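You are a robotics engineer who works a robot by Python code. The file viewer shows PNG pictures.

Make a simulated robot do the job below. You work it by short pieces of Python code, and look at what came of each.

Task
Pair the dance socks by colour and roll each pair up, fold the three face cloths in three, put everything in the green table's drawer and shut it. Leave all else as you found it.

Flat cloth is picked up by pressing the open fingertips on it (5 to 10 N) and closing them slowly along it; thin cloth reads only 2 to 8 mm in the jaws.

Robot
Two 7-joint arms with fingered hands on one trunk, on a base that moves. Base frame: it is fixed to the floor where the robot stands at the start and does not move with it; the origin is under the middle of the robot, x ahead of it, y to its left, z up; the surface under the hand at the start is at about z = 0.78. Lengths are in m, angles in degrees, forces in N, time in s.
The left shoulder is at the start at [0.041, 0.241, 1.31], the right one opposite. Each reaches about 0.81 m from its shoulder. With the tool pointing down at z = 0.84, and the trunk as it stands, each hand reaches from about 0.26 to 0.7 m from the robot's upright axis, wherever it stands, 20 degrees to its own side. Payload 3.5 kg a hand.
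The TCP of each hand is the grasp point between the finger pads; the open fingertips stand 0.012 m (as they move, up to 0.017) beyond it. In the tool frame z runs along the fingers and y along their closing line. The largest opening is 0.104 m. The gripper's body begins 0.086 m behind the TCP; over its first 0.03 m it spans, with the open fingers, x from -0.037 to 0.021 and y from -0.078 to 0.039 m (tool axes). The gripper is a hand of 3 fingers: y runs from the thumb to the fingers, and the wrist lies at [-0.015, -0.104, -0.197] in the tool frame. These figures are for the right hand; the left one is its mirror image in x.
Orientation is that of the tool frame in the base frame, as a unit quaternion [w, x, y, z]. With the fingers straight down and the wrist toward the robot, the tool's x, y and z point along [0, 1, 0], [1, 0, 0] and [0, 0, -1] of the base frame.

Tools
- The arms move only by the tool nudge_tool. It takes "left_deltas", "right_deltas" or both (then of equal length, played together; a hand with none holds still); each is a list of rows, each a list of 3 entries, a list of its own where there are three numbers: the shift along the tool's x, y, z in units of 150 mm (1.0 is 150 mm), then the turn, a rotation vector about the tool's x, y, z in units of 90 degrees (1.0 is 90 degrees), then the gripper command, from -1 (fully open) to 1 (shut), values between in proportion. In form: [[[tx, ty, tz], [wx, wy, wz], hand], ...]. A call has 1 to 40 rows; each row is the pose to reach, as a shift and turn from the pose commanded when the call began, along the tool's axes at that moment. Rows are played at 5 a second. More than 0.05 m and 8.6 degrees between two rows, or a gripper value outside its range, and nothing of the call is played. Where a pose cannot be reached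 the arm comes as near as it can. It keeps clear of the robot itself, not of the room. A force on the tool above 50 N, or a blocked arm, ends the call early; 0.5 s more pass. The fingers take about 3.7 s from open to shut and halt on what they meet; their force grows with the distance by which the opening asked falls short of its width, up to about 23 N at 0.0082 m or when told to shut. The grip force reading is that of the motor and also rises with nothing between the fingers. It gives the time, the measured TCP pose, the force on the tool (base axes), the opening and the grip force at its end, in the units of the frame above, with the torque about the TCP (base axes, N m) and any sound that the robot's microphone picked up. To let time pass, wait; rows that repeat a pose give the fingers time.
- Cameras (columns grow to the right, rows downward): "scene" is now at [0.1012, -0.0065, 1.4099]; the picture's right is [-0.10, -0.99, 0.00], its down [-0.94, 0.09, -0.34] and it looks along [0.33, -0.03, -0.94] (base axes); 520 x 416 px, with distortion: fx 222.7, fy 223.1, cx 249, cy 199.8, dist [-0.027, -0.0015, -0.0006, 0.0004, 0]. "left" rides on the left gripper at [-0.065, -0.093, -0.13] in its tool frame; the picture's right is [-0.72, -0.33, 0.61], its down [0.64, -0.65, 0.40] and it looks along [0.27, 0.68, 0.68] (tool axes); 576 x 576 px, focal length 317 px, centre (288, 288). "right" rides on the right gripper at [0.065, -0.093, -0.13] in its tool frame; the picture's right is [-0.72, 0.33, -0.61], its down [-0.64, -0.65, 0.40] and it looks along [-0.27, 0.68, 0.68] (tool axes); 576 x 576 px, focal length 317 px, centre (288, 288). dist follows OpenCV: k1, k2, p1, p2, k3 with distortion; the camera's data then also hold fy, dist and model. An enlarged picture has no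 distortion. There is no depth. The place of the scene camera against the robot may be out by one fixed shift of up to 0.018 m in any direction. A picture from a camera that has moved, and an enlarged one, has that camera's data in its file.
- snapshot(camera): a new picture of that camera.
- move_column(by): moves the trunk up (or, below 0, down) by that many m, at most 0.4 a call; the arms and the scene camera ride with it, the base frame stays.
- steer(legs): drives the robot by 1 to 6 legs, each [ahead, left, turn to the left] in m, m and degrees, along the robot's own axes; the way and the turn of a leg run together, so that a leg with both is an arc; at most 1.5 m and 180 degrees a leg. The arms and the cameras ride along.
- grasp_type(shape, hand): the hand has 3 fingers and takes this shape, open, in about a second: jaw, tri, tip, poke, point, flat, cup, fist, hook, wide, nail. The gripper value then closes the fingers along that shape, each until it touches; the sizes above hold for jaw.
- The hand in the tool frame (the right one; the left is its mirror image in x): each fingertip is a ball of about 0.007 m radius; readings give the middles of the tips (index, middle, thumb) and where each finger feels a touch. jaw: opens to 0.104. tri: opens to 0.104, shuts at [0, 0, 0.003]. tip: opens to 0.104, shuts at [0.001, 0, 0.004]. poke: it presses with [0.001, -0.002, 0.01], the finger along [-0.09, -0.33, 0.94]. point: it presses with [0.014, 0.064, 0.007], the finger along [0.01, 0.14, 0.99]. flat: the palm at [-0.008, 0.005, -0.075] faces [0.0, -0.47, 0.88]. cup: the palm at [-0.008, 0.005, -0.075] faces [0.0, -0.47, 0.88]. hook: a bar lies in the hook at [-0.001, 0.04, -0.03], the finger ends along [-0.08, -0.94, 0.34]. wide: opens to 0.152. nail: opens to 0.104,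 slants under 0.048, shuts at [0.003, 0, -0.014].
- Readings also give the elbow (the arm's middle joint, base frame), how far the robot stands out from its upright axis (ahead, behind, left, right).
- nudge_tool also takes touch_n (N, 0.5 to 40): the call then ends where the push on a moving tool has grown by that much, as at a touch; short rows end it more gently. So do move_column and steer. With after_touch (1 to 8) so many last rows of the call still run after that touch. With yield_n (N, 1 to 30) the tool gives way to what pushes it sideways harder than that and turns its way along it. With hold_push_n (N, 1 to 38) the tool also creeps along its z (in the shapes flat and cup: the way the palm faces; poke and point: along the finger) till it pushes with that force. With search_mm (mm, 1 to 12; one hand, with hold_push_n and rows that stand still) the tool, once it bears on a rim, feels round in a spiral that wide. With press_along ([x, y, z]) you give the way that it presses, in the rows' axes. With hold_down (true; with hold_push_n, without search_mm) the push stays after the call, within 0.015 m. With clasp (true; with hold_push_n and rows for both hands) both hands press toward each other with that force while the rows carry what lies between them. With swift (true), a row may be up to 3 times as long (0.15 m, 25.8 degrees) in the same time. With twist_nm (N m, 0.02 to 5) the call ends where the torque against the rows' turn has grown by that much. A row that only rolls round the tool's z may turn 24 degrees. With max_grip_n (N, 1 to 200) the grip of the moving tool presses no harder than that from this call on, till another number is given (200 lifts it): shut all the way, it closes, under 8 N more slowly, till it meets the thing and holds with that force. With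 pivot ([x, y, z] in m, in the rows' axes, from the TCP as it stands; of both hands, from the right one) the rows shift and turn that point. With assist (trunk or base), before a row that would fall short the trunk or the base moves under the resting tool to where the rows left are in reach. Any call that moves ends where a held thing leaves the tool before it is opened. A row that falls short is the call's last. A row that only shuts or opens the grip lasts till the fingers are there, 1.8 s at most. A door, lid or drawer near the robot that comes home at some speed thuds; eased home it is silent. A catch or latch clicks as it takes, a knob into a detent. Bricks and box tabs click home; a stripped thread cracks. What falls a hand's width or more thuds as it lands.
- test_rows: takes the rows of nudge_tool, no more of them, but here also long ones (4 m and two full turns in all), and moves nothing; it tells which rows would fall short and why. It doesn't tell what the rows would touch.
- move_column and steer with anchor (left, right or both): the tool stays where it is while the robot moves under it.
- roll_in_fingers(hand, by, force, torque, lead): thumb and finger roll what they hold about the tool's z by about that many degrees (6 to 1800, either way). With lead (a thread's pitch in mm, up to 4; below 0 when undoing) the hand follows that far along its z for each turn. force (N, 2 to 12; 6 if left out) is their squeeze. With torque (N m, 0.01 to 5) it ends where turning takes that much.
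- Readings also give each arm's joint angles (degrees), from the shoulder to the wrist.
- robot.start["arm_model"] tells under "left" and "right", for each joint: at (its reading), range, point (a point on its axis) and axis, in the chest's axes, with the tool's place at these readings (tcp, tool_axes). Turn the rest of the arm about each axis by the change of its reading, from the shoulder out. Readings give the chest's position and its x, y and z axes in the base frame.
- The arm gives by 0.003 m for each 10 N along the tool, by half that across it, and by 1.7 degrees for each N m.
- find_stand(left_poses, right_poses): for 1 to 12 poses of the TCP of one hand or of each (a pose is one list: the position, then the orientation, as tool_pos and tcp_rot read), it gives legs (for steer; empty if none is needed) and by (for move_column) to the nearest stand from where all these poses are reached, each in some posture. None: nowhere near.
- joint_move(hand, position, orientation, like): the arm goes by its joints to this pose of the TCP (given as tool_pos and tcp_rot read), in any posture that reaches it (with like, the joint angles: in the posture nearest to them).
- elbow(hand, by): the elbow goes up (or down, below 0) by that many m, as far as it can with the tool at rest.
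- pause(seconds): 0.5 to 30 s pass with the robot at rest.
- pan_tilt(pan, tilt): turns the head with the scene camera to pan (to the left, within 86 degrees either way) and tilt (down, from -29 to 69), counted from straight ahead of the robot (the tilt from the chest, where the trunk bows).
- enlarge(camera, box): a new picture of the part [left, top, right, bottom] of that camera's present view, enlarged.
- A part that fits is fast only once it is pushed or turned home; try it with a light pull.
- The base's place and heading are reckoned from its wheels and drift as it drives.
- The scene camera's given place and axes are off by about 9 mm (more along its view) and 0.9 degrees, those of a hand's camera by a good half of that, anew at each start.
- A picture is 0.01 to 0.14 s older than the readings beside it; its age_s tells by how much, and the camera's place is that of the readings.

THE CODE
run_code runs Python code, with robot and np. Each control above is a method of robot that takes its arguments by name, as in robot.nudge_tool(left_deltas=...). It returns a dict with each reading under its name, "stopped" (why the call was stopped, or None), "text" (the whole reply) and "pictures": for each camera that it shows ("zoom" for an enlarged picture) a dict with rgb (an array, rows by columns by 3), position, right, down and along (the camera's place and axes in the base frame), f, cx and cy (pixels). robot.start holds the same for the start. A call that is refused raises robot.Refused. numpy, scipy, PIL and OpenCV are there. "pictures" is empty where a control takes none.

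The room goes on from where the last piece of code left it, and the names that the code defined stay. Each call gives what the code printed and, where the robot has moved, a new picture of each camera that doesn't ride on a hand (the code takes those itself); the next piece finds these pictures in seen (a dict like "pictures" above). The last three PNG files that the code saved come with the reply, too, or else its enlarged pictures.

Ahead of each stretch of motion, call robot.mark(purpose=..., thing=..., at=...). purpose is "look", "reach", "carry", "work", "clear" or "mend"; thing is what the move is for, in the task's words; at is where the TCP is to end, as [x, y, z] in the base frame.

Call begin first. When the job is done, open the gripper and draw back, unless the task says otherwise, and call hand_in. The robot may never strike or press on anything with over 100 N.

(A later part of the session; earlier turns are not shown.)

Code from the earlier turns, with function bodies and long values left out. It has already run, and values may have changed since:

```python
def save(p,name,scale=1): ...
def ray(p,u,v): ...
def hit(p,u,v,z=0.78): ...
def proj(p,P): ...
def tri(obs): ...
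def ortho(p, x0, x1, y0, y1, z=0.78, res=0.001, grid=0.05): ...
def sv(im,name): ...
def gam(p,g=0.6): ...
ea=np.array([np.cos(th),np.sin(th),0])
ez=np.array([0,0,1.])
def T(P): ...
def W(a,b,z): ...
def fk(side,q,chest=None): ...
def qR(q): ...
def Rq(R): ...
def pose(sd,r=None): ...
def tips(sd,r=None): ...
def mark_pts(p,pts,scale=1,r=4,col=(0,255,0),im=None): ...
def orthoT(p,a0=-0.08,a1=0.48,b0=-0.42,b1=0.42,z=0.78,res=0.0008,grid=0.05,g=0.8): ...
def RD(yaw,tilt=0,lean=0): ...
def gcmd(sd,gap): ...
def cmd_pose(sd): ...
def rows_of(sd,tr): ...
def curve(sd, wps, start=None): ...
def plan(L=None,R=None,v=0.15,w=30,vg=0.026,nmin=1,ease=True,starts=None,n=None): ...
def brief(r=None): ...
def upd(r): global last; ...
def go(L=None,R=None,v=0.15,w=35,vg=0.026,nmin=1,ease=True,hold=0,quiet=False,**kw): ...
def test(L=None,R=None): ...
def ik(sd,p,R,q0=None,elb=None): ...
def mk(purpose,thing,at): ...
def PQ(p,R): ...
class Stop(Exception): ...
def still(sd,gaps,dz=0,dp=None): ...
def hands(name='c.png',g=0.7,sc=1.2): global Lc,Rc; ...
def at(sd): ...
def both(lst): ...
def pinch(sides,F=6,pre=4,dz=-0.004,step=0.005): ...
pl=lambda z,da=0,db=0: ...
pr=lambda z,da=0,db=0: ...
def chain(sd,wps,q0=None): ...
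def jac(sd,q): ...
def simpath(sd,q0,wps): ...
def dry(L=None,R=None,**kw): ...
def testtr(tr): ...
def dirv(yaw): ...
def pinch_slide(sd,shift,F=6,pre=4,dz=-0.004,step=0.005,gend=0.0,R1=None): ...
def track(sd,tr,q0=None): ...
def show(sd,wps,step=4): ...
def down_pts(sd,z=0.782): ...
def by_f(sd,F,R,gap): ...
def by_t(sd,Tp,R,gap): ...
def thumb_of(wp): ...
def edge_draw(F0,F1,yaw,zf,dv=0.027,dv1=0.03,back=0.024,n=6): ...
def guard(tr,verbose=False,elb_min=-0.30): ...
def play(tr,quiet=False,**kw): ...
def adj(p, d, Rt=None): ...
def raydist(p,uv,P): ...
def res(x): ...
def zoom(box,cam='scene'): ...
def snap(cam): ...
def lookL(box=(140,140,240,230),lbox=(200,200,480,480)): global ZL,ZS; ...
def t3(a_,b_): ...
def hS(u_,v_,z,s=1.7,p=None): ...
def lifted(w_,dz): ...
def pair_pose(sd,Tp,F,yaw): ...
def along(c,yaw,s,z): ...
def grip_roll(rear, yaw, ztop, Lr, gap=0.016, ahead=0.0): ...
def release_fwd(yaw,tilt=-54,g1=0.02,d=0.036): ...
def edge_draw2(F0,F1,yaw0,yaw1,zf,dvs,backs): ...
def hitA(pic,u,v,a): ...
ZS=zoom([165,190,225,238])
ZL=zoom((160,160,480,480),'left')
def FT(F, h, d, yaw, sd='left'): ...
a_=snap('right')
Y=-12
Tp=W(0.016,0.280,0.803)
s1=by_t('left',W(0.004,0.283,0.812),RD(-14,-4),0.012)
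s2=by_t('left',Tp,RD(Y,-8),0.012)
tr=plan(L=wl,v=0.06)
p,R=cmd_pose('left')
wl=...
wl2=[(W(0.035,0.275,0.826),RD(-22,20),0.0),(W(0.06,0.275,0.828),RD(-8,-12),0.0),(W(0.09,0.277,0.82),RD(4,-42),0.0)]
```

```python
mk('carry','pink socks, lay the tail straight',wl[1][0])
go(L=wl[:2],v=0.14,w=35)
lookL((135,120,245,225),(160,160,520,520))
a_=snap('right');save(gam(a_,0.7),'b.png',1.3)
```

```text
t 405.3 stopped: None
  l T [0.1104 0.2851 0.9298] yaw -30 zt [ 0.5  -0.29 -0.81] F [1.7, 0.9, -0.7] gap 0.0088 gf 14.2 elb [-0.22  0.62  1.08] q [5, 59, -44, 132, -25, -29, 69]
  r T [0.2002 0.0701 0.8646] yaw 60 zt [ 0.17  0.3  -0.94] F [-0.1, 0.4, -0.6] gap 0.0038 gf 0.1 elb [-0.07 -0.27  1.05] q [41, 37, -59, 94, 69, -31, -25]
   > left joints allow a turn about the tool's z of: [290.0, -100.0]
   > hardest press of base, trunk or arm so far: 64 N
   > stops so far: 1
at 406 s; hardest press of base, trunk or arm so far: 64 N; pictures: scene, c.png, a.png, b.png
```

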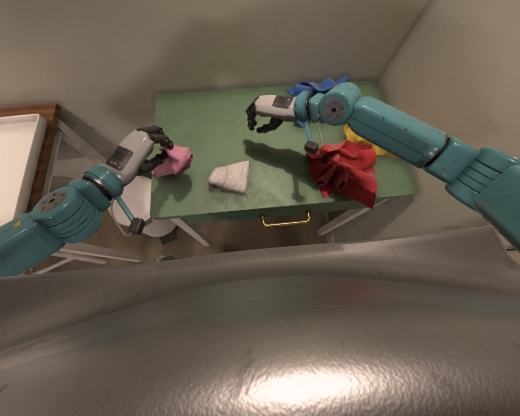

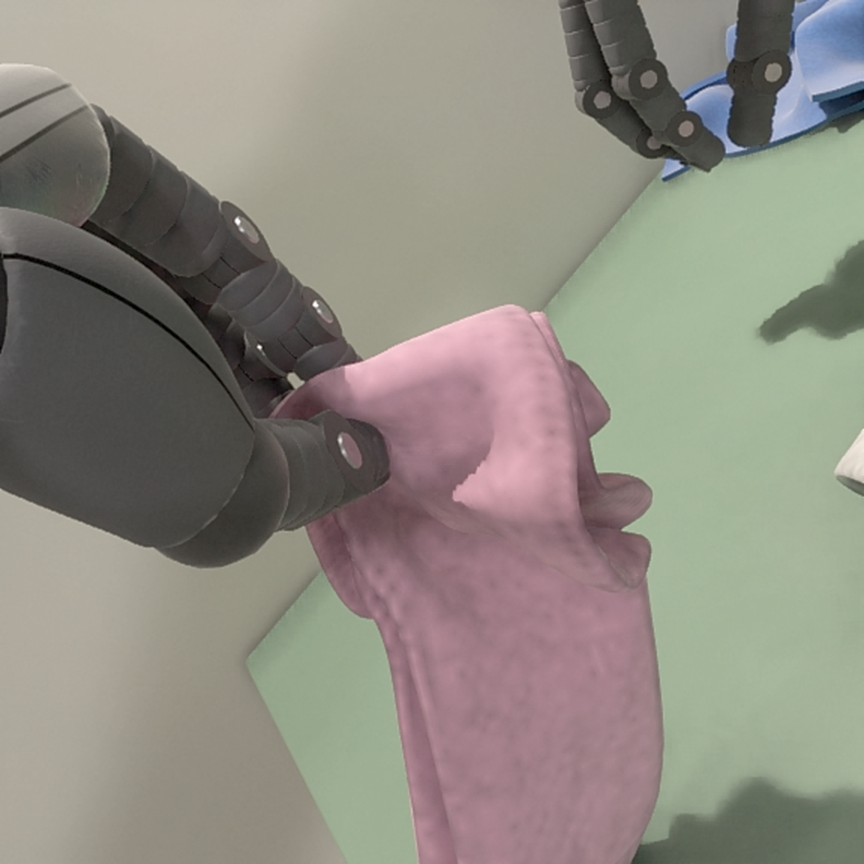

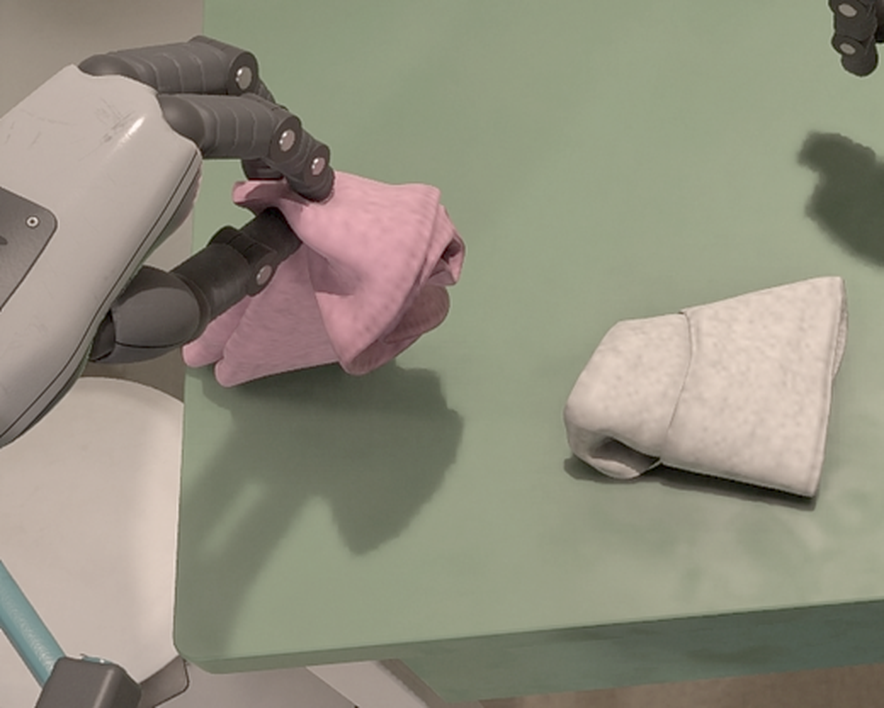

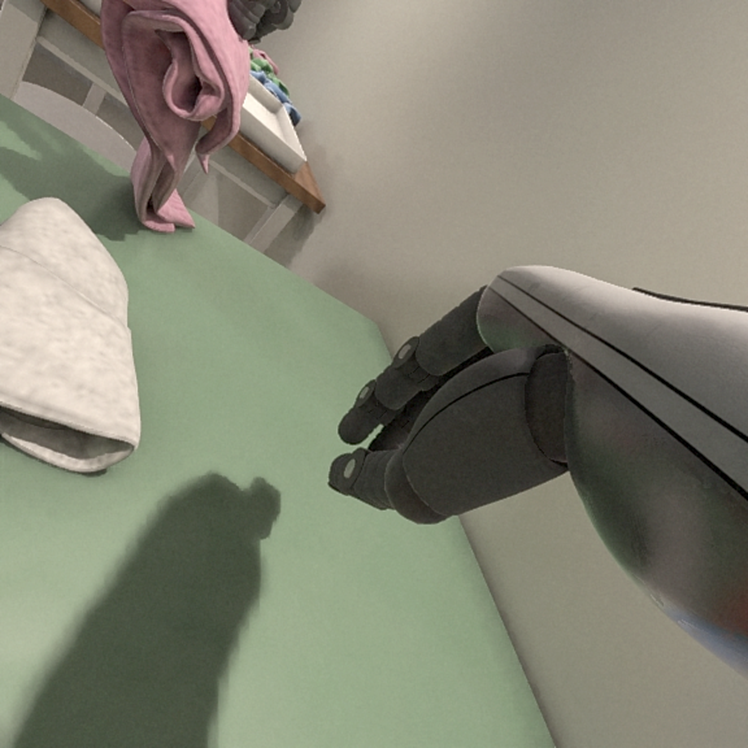

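```python
wl=[(W(0.135,0.262,0.965),RD(-28,10),0.0),(W(0.13,0.25,0.945),RD(-28,-8),0.0),(W(0.085,0.262,0.885),RD(-28,-10),0.0)]
wl2=[(W(0.045,0.272,0.842),RD(-28,-10),0.0),(W(0.025,0.277,0.822),RD(-26,-10),0.0)]
testtr(plan(L=wl+wl2,v=0.12,w=35))
mk('carry','pink socks, lay the tail straight',wl2[-1][0])
go(L=wl,v=0.12,w=35)
lookL((135,120,245,225),(160,160,520,520))
ZR=zoom((0,0,240,240),'right');save(gam(ZR,0.55),'b.png',1.4)
```

```text
every row is in reach
t 409.0 stopped: None
  l T [0.0848 0.2623 0.8847] yaw -28 zt [-0.15  0.08 -0.99] F [0.0, 0.4, 0.7] gap 0.0069 gf 14.1 elb [-0.08  0.56  1.08] q [45, 44, -66, 126, 35, -78, 44]
  r T [0.2002 0.0701 0.8646] yaw 60 zt [ 0.17  0.3  -0.94] F [-0.2, 0.5, -0.3] gap 0.0038 gf 0.0 elb [-0.07 -0.27  1.05] q [41, 37, -59, 94, 69, -32, -25]
   > left joints allow a turn about the tool's z of: [210.0, -50.0]
   > hardest press of base, trunk or arm so far: 64 N
   > stops so far: 1
at 409 s; hardest press of base, trunk or arm so far: 64 N; pictures: scene, c.png, a.png, b.png
```

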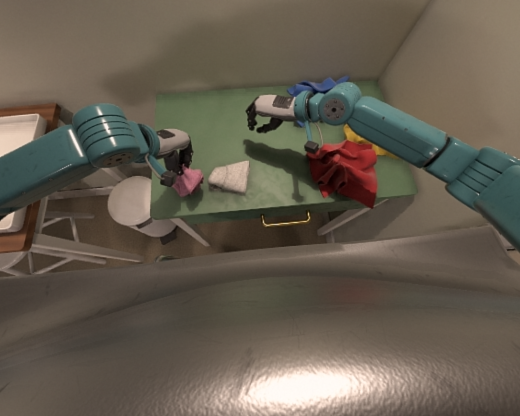

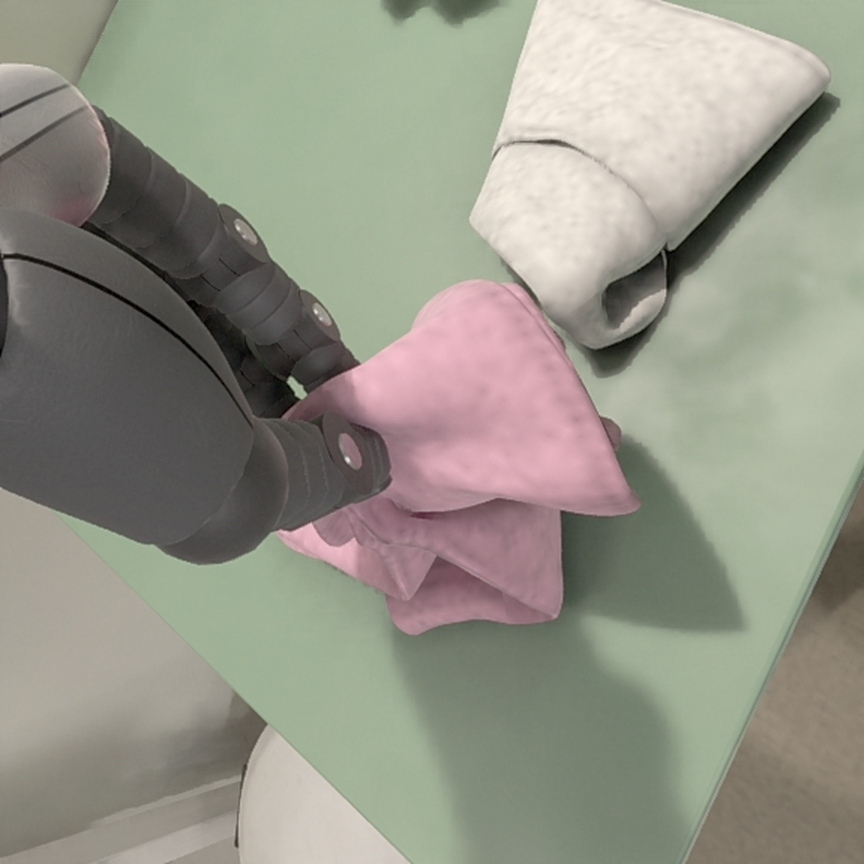

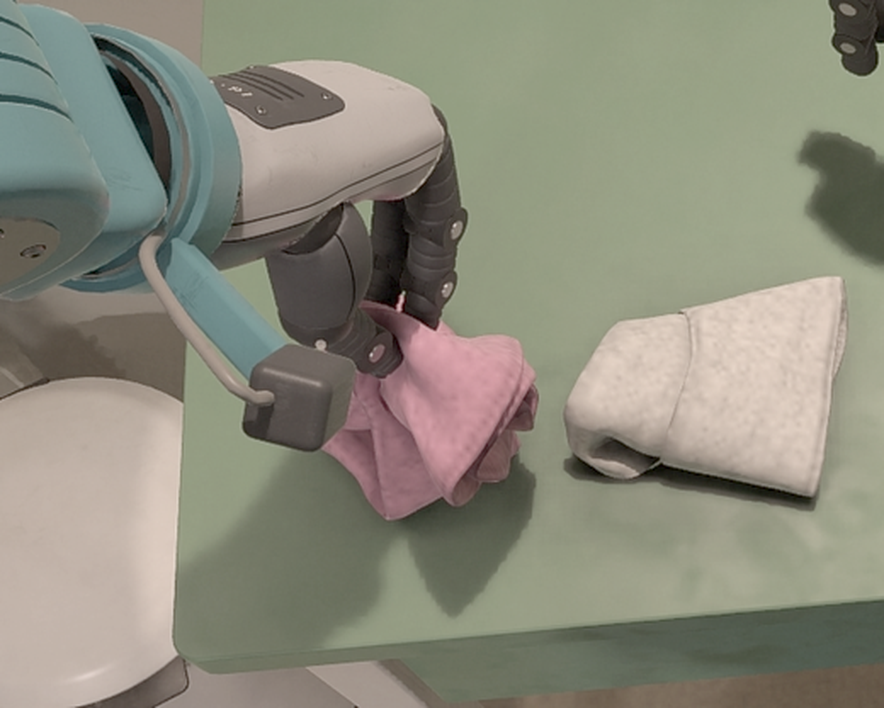

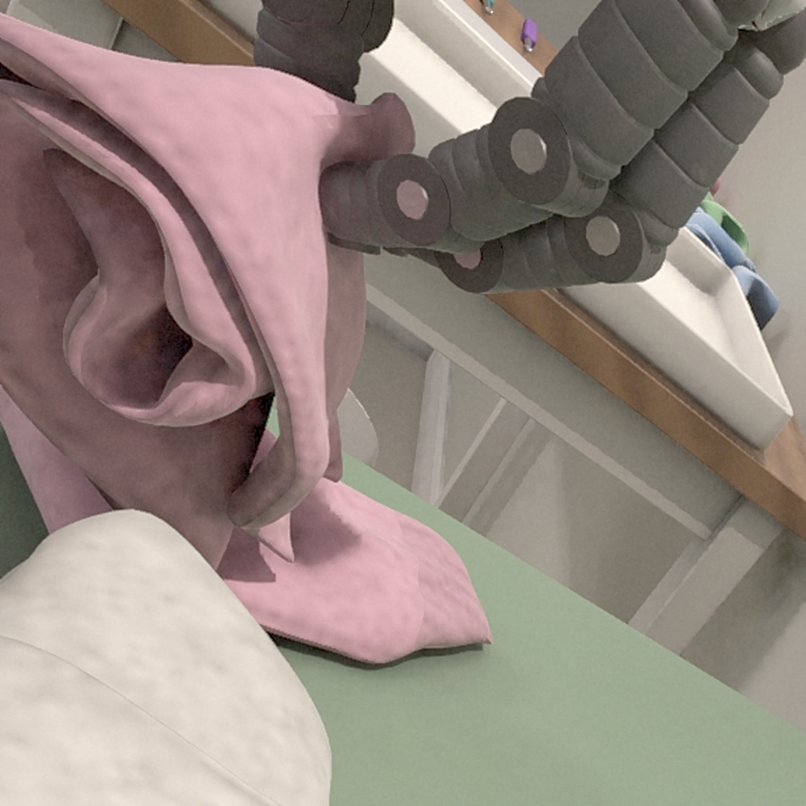

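```python
wl=[(W(0.088,0.268,0.868),RD(-26,-16),0.0),(W(0.108,0.274,0.846),RD(-22,-22),0.0),(W(0.130,0.280,0.826),RD(-18,-26),0.0)]
tr=plan(L=wl,v=0.07,w=35);testtr(tr)
mk('mend','pink socks, tuck the toe under',wl[-1][0])
play(tr)
lookL((135,120,245,225),(160,160,520,520))
ZR=zoom((0,40,220,260),'right');save(gam(ZR,0.55),'b.png',1.4)
```

```text
every row is in reach
t 410.8 stopped: None
  l T [0.13   0.2795 0.8257] yaw -18 zt [-0.42  0.13 -0.9 ] F [-0.1, -0.1, 2.4] gap 0.0069 gf 14.2 elb [-0.05  0.52  1.07] q [49, 33, -66, 98, 46, -82, 38]
  r T [0.2002 0.0701 0.8646] yaw 60 zt [ 0.17  0.3  -0.94] F [0.1, 0.7, -0.4] gap 0.0038 gf 0.0 elb [-0.07 -0.27  1.05] q [41, 37, -59, 94, 69, -32, -25]
   > left joints allow a turn about the tool's z of: [100.0, -120.0]
   > hardest press of base, trunk or arm so far: 64 N
   > stops so far: 1
at 411 s; hardest press of base, trunk or arm so far: 64 N; pictures: scene, c.png, a.png, b.png
```

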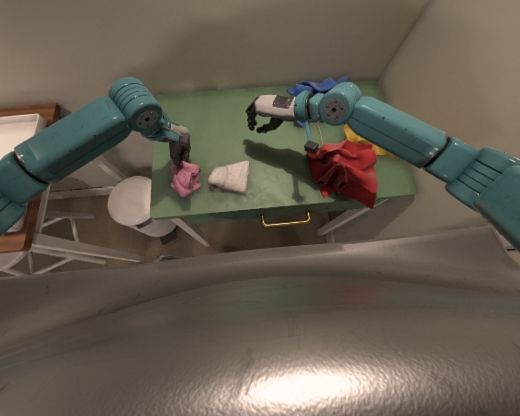

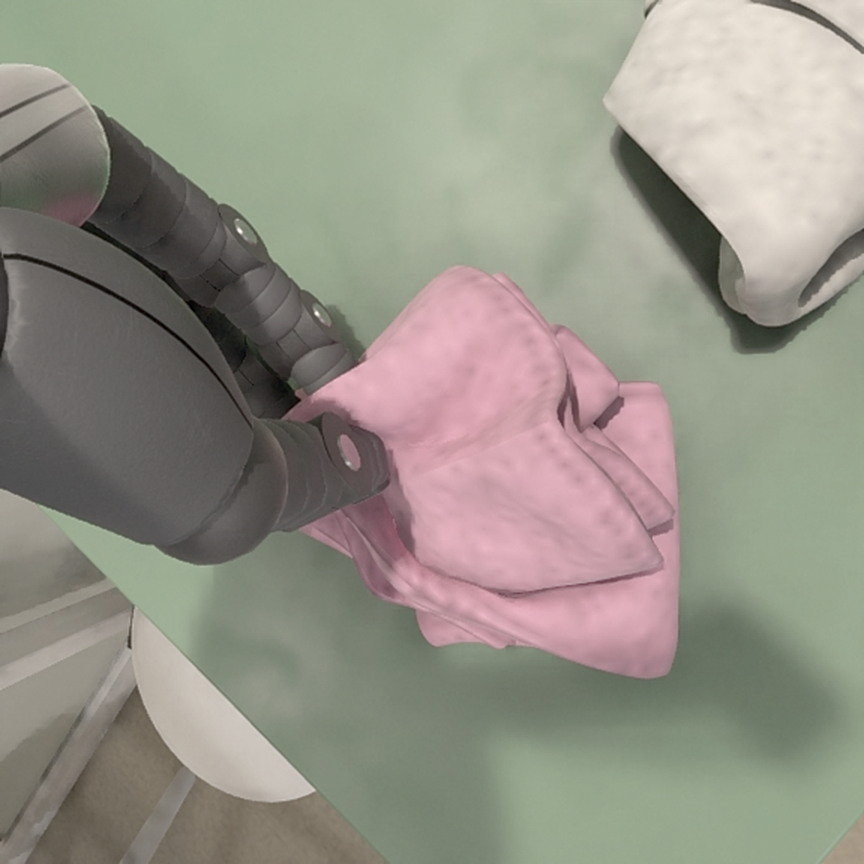

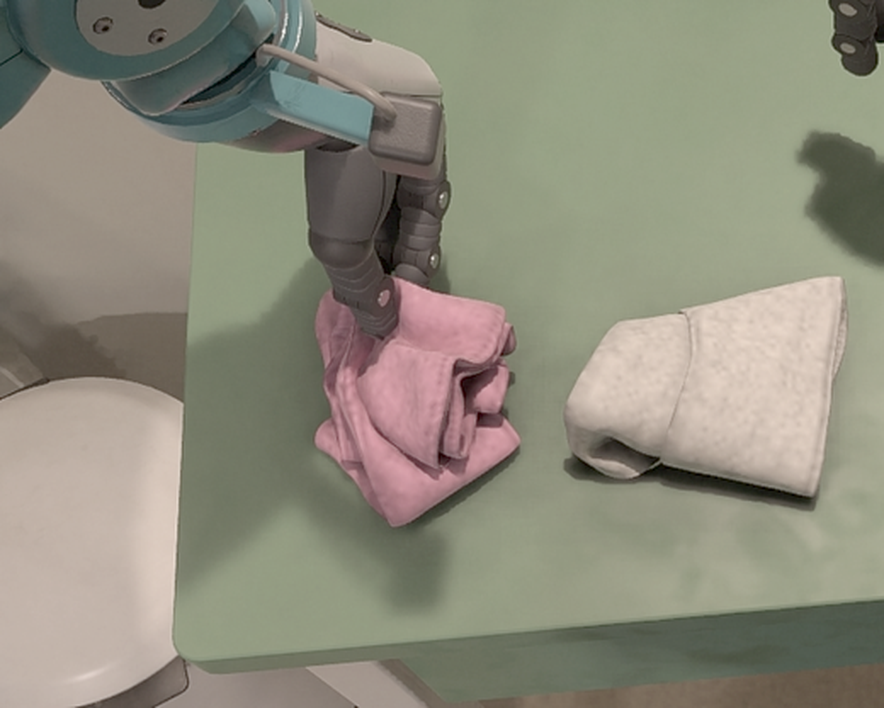

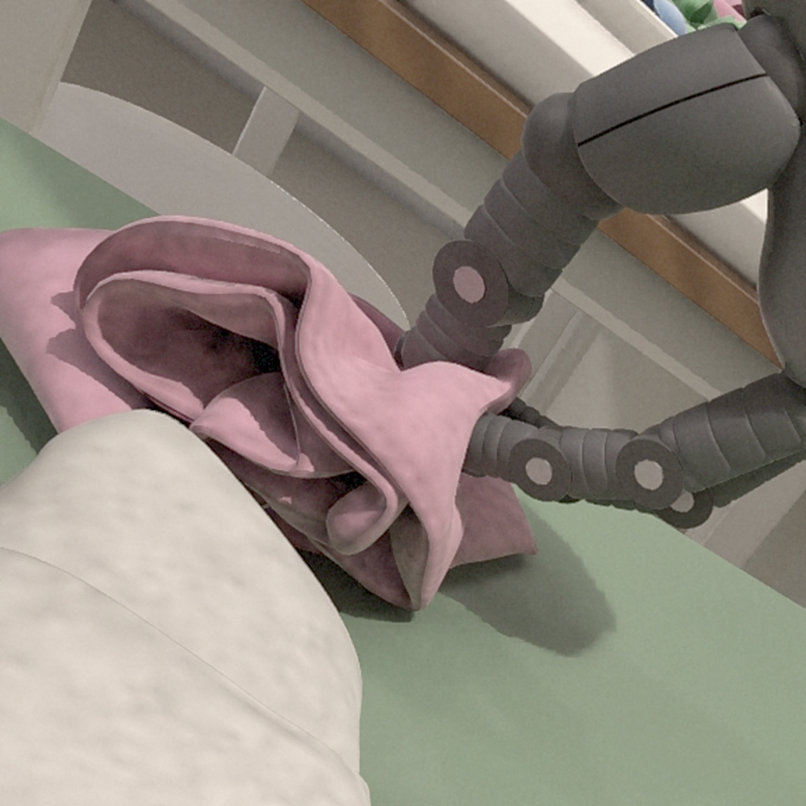

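```python
wl=[(W(0.135,0.275,0.88),RD(-16,-12),0.0),(W(0.17,0.26,0.97),RD(-12,0),0.0),(W(0.23,0.25,1.03),RD(-10,6),0.0)]
tr=plan(L=wl,v=0.15,w=35);testtr(tr)
mk('mend','pink socks, hang them out straight',wl[-1][0])
play(tr)
lookL((110,60,250,200),(160,200,536,576))
ZR=zoom((0,0,330,330),'right');save(gam(ZR,0.6),'b.png',1.4)
```

```text
every row is in reach
t 413.6 stopped: None
  l T [0.2297 0.2501 1.0306] yaw -10 zt [ 0.1  -0.02 -0.99] F [-0.5, 0.9, 0.3] gap 0.0073 gf 14.1 elb [-0.01  0.52  1.12] q [63, 34, -57, 115, 34, -87, 53]
  r T [0.2002 0.0701 0.8646] yaw 60 zt [ 0.17  0.3  -0.94] F [-0.3, 0.4, -0.4] gap 0.0038 gf 0.0 elb [-0.07 -0.27  1.05] q [41, 37, -59, 94, 69, -32, -25]
   > left joints allow a turn about the tool's z of: [200.0, -40.0]
   > hardest press of base, trunk or arm so far: 64 N
   > stops so far: 1
at 414 s; hardest press of base, trunk or arm so far: 64 N; pictures: scene, c.png, a.png, b.png
```

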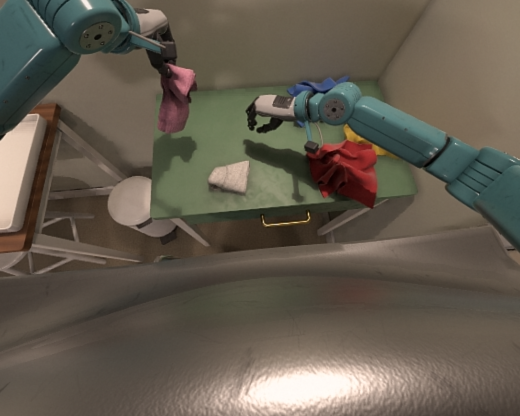

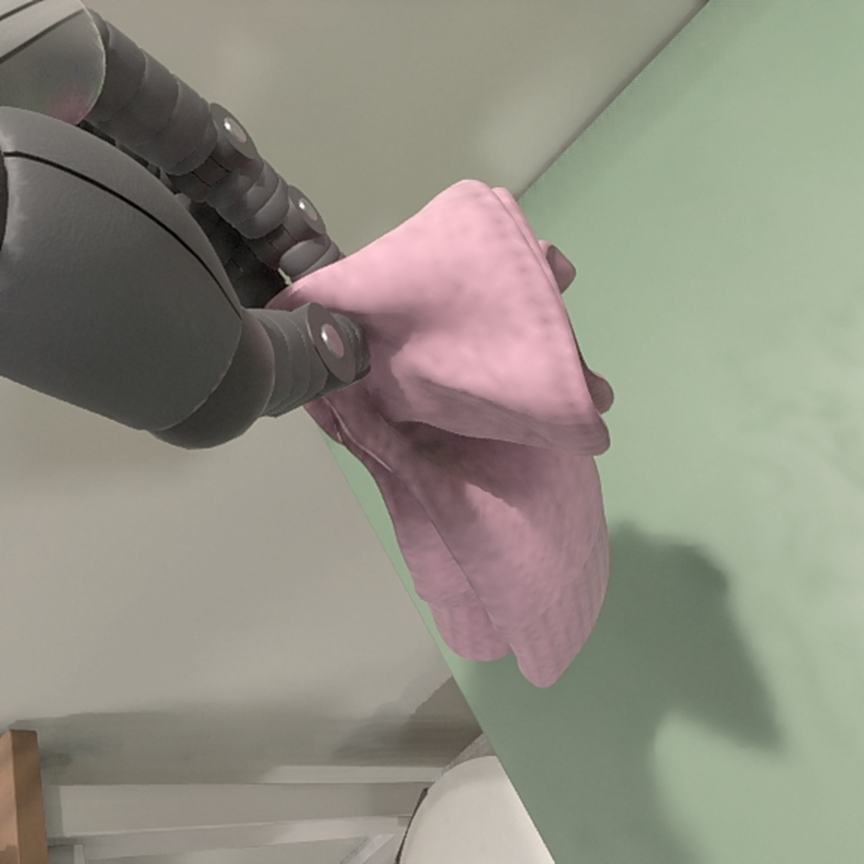

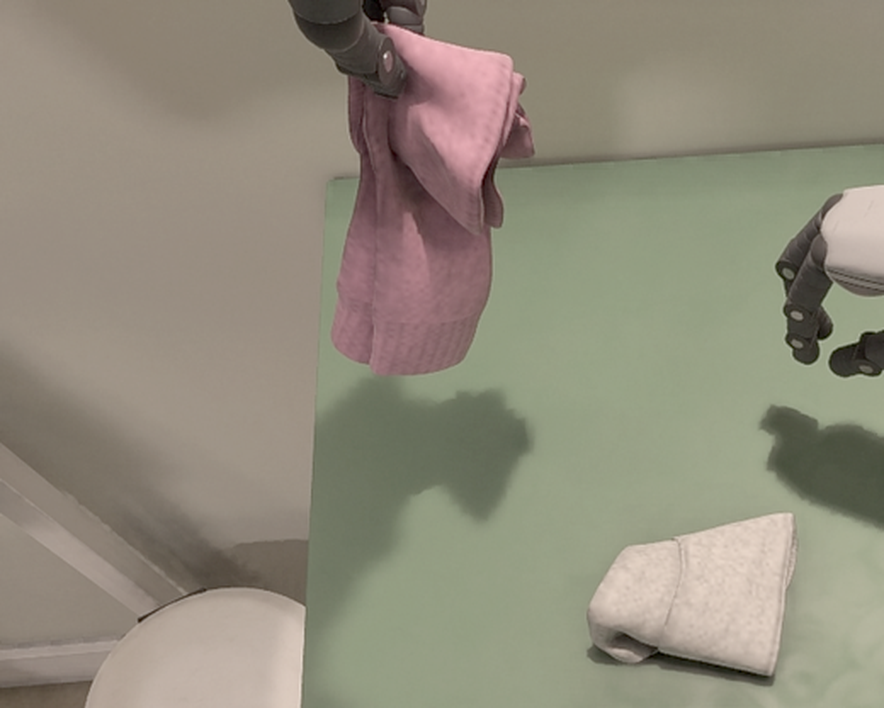

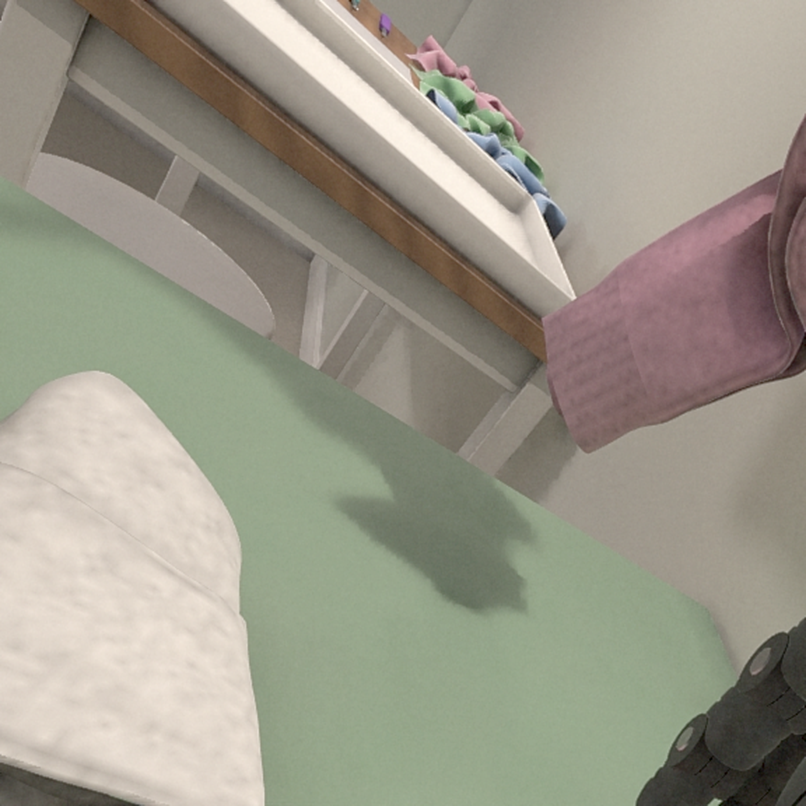

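```python
t3((545,686),(374,370));t3((603,590),(468,350));t3((445,648),(335,345))
for l_,s_,r_ in [((545,686),(374,370),(547,318)),((603,590),(468,350),(585,450))]:
    P,e=tri([(ZL,l_[0]/1.5,l_[1]/1.5),(ZS,s_[0]/1.7,s_[1]/1.7),(ZR,r_[0]/1.4,r_[1]/1.4)]);print(T(P).round(3),np.round(e,4))
    P,e=tri([(ZS,s_[0]/1.7,s_[1]/1.7),(ZR,r_[0]/1.4,r_[1]/1.4)]);print(T(P).round(3),np.round(e,4))
```

```text
[0.1857 0.3013 0.8906] [0.0006 0.0006]
[0.1958 0.2623 0.8875] [0.0056 0.0056]
[0.2221 0.3328 0.8675] [0.0012 0.0012]
[0.19  0.304 0.882] [0.0017 0.0023 0.001 ]
[0.191 0.305 0.881] [0.0014 0.0014]
[0.213 0.268 0.86 ] [0.0106 0.0056 0.0054]
[0.218 0.264 0.86 ] [0.0003 0.0003]
at 414 s; hardest press of base, trunk or arm so far: 64 N; pictures: none, as the robot has not moved
```

```python
wl=[(W(0.10,0.265,1.0),RD(-30,4),0.0),(W(-0.018,0.272,0.955),RD(-44,2),0.0),(W(-0.012,0.272,0.918),RD(-44,2),0.0)]
wl2=[(W(0.04,0.272,0.905),RD(-44,2),0.0),(W(0.092,0.272,0.868),RD(-42,0),0.0),(W(0.122,0.272,0.822),RD(-40,-4),0.0)]
tr=dry(wl+wl2,None,v=0.15,w=35);testtr(tr)
```

```text
left n 17 elbow b 0.53..0.62 zmin 1.07 wrist amax 0.10 bmin 0.29 zmin 1.03 cam zmin 0.958 err 0.057 qmin [ 33  36 -68 111  25 -87  25] qmax [ 61  61 -57 144  41 -54  52]
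left hand would fall short: row 6, 7, 8, 9, 10, 11 (row 6: joint 4 at its end (1 is at the shoulder); short by 0.006 m and 1.0 degrees; another posture of the arm reaches the last pose; with assist the robot looks for a place from which the rows are in reach)
at 416 s; hardest press of base, trunk or arm so far: 64 N; pictures: scene
```

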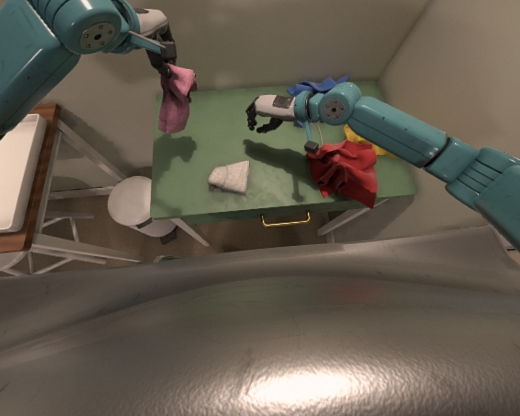

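```python
for tl in (25,40):
    wl=[(W(0.11,0.265,0.99),RD(-28,tl*0.6),0.0),(W(-0.008,0.272,0.945),RD(-42,tl),0.0),(W(-0.012,0.272,0.918),RD(-44,tl),0.0)]
    wl2=[(W(0.04,0.272,0.905),RD(-44,tl*0.8),0.0),(W(0.092,0.272,0.868),RD(-42,tl*0.4),0.0),(W(0.122,0.272,0.822),RD(-40,0),0.0)]
    try:
        tr=dry(wl+wl2,None,v=0.15,w=35);testtr(tr)
    except Stop as e: print(e)
```

```text
left n 17 elbow b 0.53..0.65 zmin 1.09 wrist amax 0.09 bmin 0.29 zmin 1.02 cam zmin 0.952 err 0.050 qmin [  7  36 -78 112 -26 -86  33] qmax [ 61  72 -57 144  33 -28  68]
left hand would fall short: row 6, 7, 8, 9, 10, 11 (row 6: joint 4 at its end (1 is at the shoulder); short by 0.021 m and 2.0 degrees; another posture of the arm reaches the last pose; with assist the robot looks for a place from which the rows are in reach)
left n 17 elbow b 0.53..0.66 zmin 1.10 wrist amax 0.09 bmin 0.30 zmin 1.00 cam zmin 0.952 err 0.023 qmin [-12  37 -92 112 -86 -85  43] qmax [ 60  74 -48 144  32 -20 116]
left hand would fall short: row 5, 6, 7, 8, 9, 10 (row 5: joint 4 at its end (1 is at the shoulder); short by 0.005 m and 1.0 degrees; another posture of the arm reaches the last pose; with assist the robot looks for a place from which the rows are in reach)
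at 416 s; hardest press of base, trunk or arm so far: 64 N; pictures: scene
```

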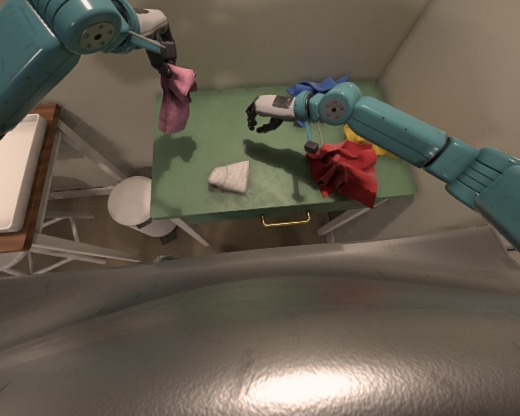

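```python
wl=[(W(0.13,0.265,1.0),RD(-28,-4),0.0),(W(0.055,0.272,0.958),RD(-42,-16),0.0),(W(0.065,0.272,0.940),RD(-44,-16),0.0)]
wl2=[(W(0.11,0.272,0.918),RD(-44,-10),0.0),(W(0.165,0.272,0.875),RD(-42,-4),0.0),(W(0.20,0.272,0.825),RD(-40,0),0.0)]
tr=dry(wl+wl2,None,v=0.15,w=35);testtr(tr)
```

```text
left n 15 elbow b 0.53..0.57 zmin 1.07 wrist amax 0.13 bmin 0.29 zmin 1.02 cam zmin 0.955 err 0.000 qmin [ 45  36 -64  95  36 -88  12] qmax [ 62  47 -56 134  55 -48  52]
every row is in reach
at 416 s; hardest press of base, trunk or arm so far: 64 N; pictures: scene
```

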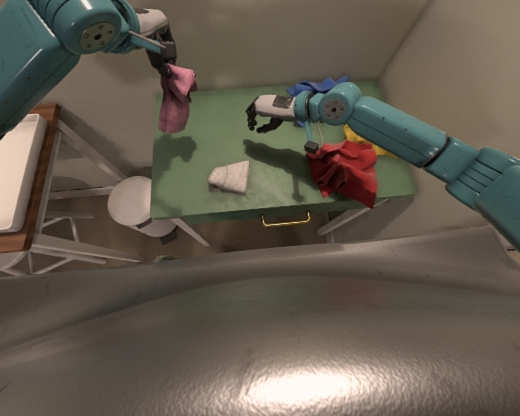

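```python
mk('mend','pink socks, lay them out straight',wl2[-1][0])
play(tr)
lookL((135,110,245,225),(160,200,536,576))
ZR=zoom((0,40,300,340),'right');save(gam(ZR,0.55),'b.png',1.4)
```

```text
t 419.4 stopped: None
  l T [0.2004 0.2727 0.8245] yaw -40 zt [ 0.    0.01 -1.  ] F [0.2, 0.9, 1.3] gap 0.0073 gf 13.9 elb [-0.07  0.54  1.06] q [45, 39, -63, 95, 45, -49, 11]
  r T [0.2002 0.0702 0.8647] yaw 60 zt [ 0.17  0.3  -0.94] F [0.0, 0.5, -0.5] gap 0.0038 gf 0.1 elb [-0.07 -0.27  1.05] q [41, 37, -59, 94, 69, -31, -25]
   > left joints allow a turn about the tool's z of: [100.0, -170.0]
   > hardest press of base, trunk or arm so far: 64 N
   > stops so far: 1
at 420 s; hardest press of base, trunk or arm so far: 64 N; pictures: scene, c.png, a.png, b.png
```

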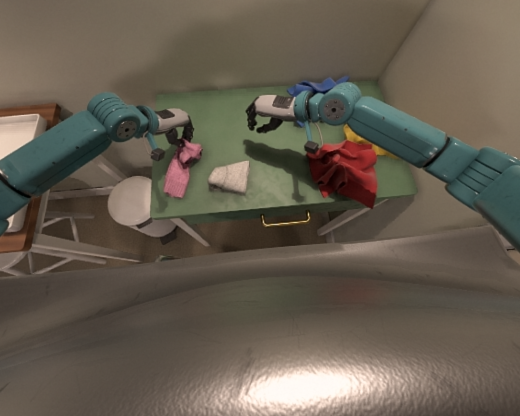

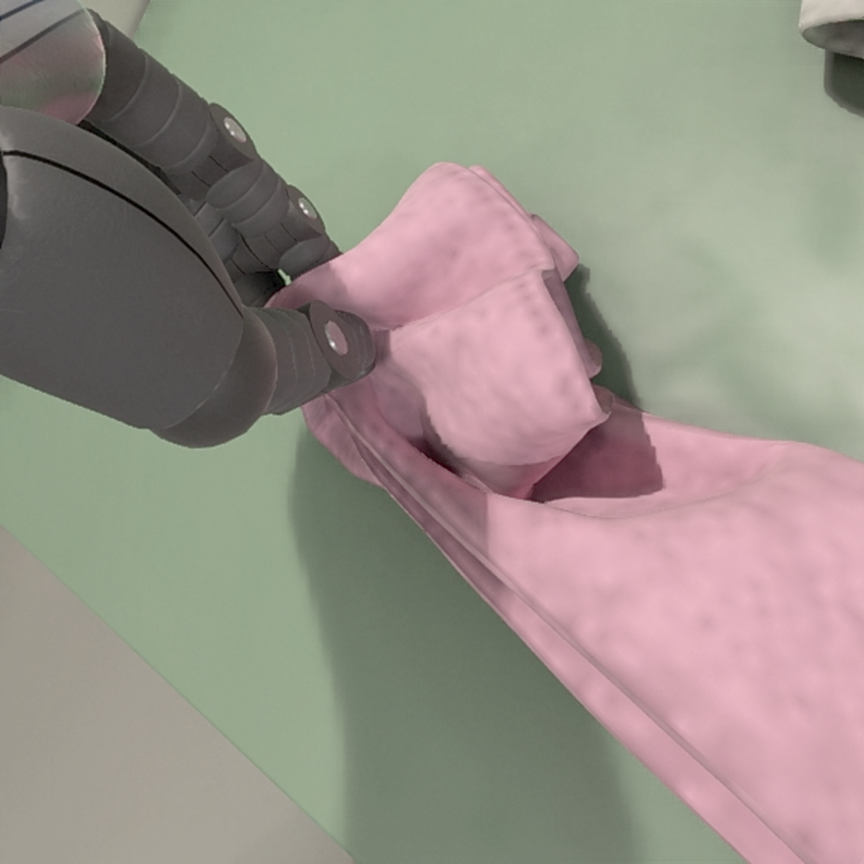

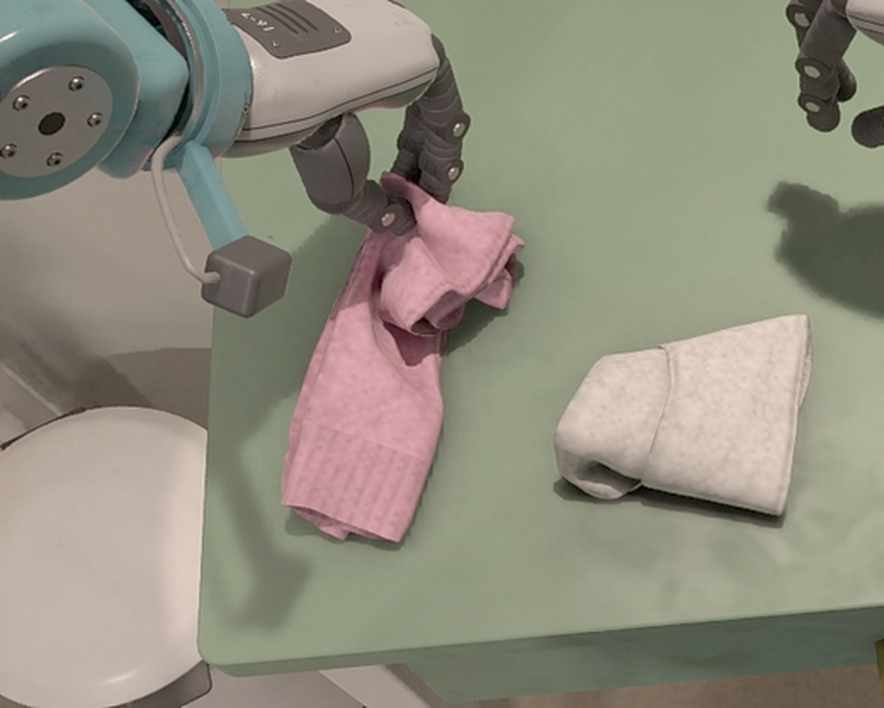

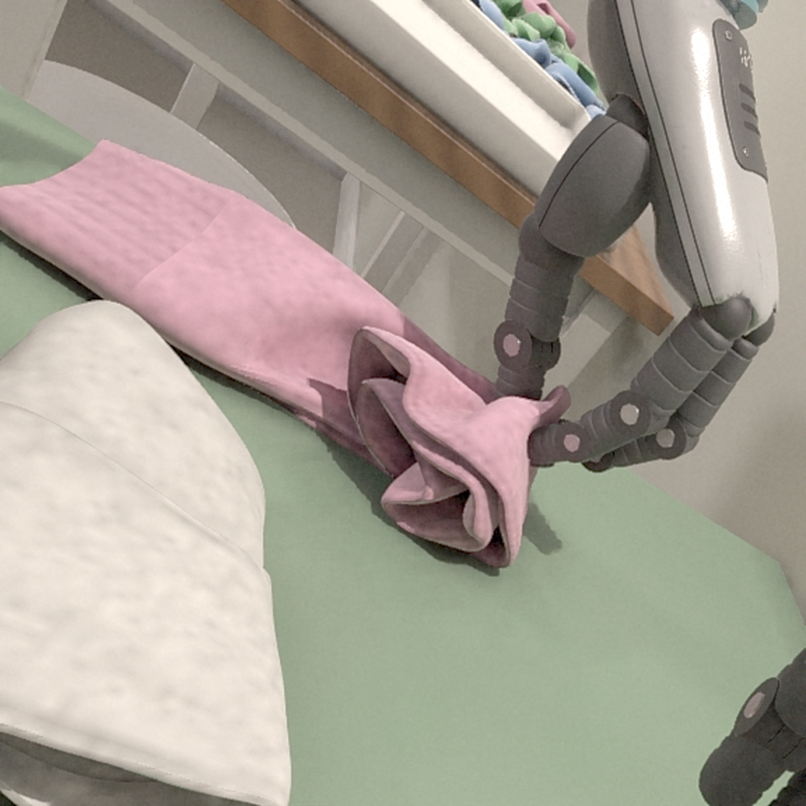

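```python
p0=pose('left')[0]
mk('clear','pink socks',W(0.12,0.30,0.87))
wl=[(p0-ez*0.006,None,0.014),(p0+ez*0.004,None,0.034),(p0+ez*0.05-ea*0.01,RD(-34,0),0.04),(W(0.10,0.305,0.868),RD(-20,4),0.045),FT(W(0.072,0.311,0.825),0.062,0.004,-15)]
tr=plan(L=wl,v=0.12,w=35);testtr(tr)
play(tr)
lookL((135,120,235,225),(180,180,500,500))
sv(orthoT(zoom([135,110,260,240]),-0.05,0.30,0.15,0.40,0.79,0.0004),'b.png')
```

```text
every row is in reach
t 423.5 stopped: None
  l T [0.0414 0.3173 0.8271] yaw -15 zt [ 0.06 -0.02 -1.  ] F [0.3, 0.8, 1.0] gap 0.0462 gf 0.0 elb [-0.2   0.61  1.06] q [13, 55, -57, 132, -1, -61, 60]
  r T [0.2002 0.0701 0.8646] yaw 60 zt [ 0.17  0.3  -0.94] F [-0.3, 0.8, -1.0] gap 0.0038 gf 0.0 elb [-0.07 -0.27  1.05] q [41, 37, -59, 94, 69, -32, -25]
   > left joints allow a turn about the tool's z of: [290.0, -90.0]
   > hardest press of base, trunk or arm so far: 64 N
   > stops so far: 1
at 424 s; hardest press of base, trunk or arm so far: 64 N; pictures: scene, c.png, a.png, b.png
```

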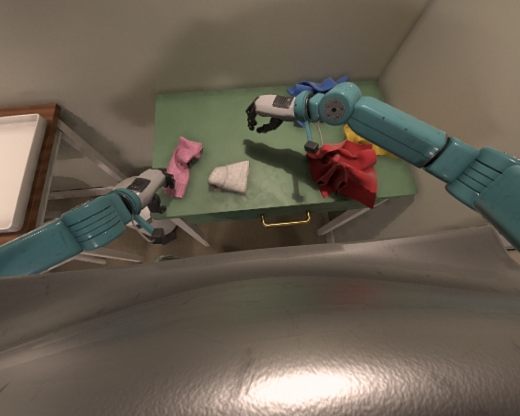

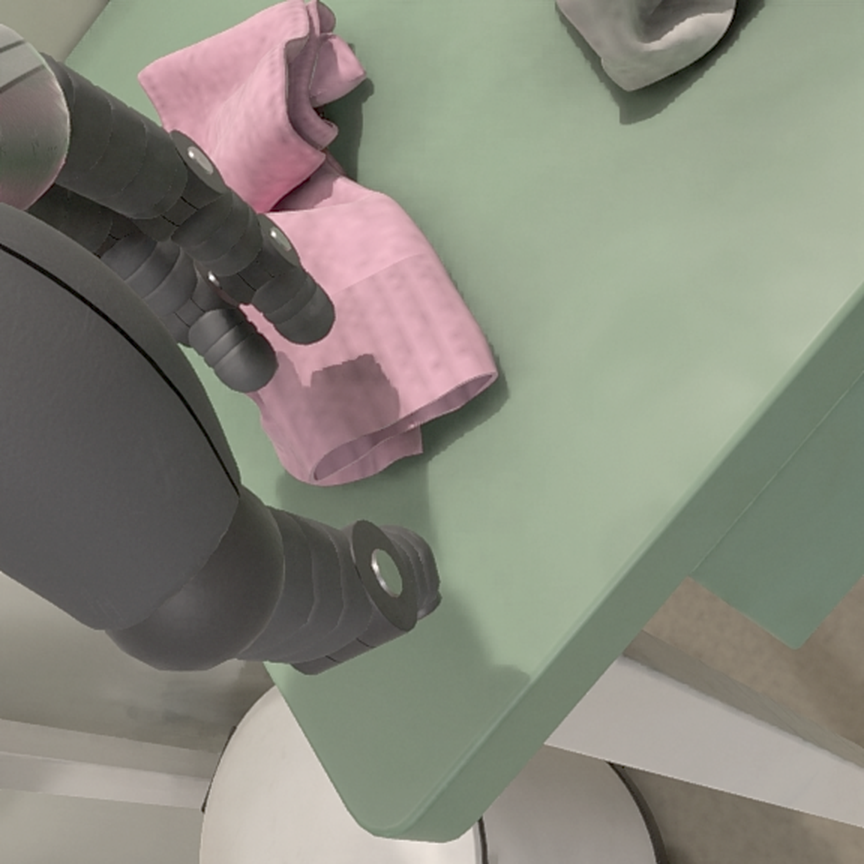

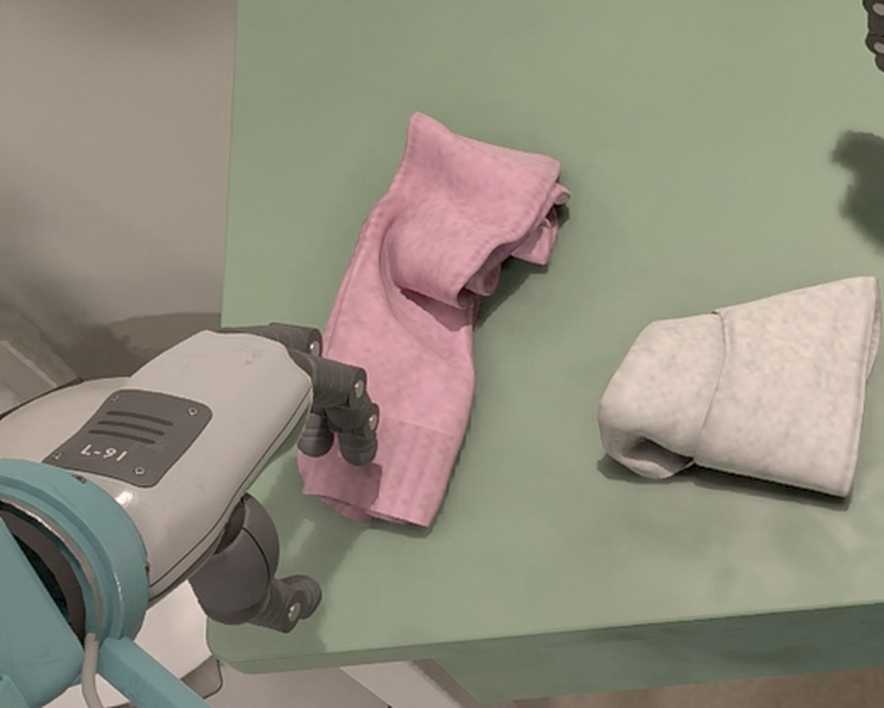

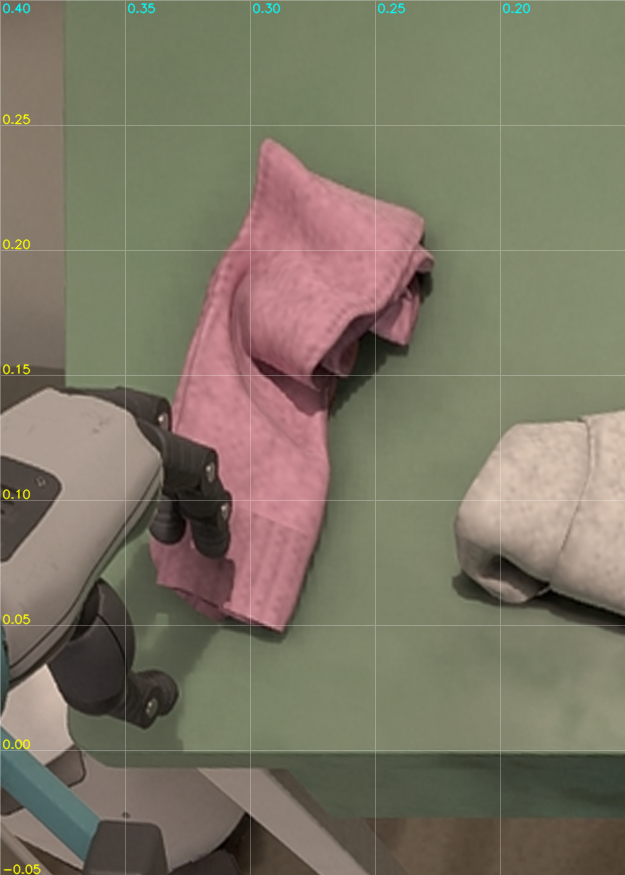

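```python
Y=-16
mk('reach','pink socks, cuffs',W(-0.012,0.305,0.788))
go(L=[FT(W(0.083,0.311,0.806),0.045,-0.004,Y)],v=0.06,quiet=True)
go(L=[FT(W(0.083,0.311,0.786),0.045,-0.006,Y)],v=0.02,w=10,touch_n=4,ease=False,quiet=True)
zf=T(tips('left')[:2].mean(0))[2]-0.0008;print(zf)
wl=[FT(W(0.075,0.310,zf),0.045,-0.006,Y),
    FT(W(0.036,0.305,zf),0.052,-0.002,Y),
    FT(W(0.030,0.304,zf),0.050,0.024,Y),
    FT(W(0.018,0.303,zf),0.038,0.036,Y),
    FT(W(0.007,0.302,zf),0.026,0.030,Y),
    by_f('left',W(0.000,0.302,zf),RD(Y,50),0.012)]
p,R,g=by_f('left',W(-0.004,0.302,zf+0.001),RD(Y,50),0.005);wl.append((p,R,0.0))
tr=plan(L=wl,v=0.07);print(len(tr['left']));testtr(tr)
tr['left']+=[tr['left'][-1]]*2
play(tr)
lookL((135,130,235,235),(180,180,460,460))
print([T(t).round(4) for t in tips('left')])
```

```text
0.7908585009719654
20
every row is in reach
t 432.0 stopped: None
  l T [-0.0128  0.303   0.7896] yaw -16 zt [ 0.73 -0.21 -0.65] F [2.0, 2.3, 4.5] gap 0.0 gf 14.2 elb [-0.3   0.57  1.03] q [-14, 45, -59, 101, -110, -57, 132]
  r T [0.2    0.07   0.8647] yaw 60 zt [ 0.17  0.3  -0.94] F [-0.4, 0.9, -1.1] gap 0.0038 gf 0.0 elb [-0.07 -0.27  1.05] q [41, 37, -59, 94, 70, -31, -25]
   > left_mean force: [1.65, 1.56, 3.5]
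   > right_mean force: [-0.46, 0.9, -1.23]
   > left joints allow a turn about the tool's z of: [180.0, -180.0]
   > hardest press of base, trunk or arm so far: 64 N
   > stops so far: 1
[array([-0.0082,  0.2954,  0.7893]), array([-0.0027,  0.3109,  0.7888]), array([-0.0157,  0.3049,  0.7803])]
at 432 s; hardest press of base, trunk or arm so far: 64 N; pictures: scene, c.png, a.png
```

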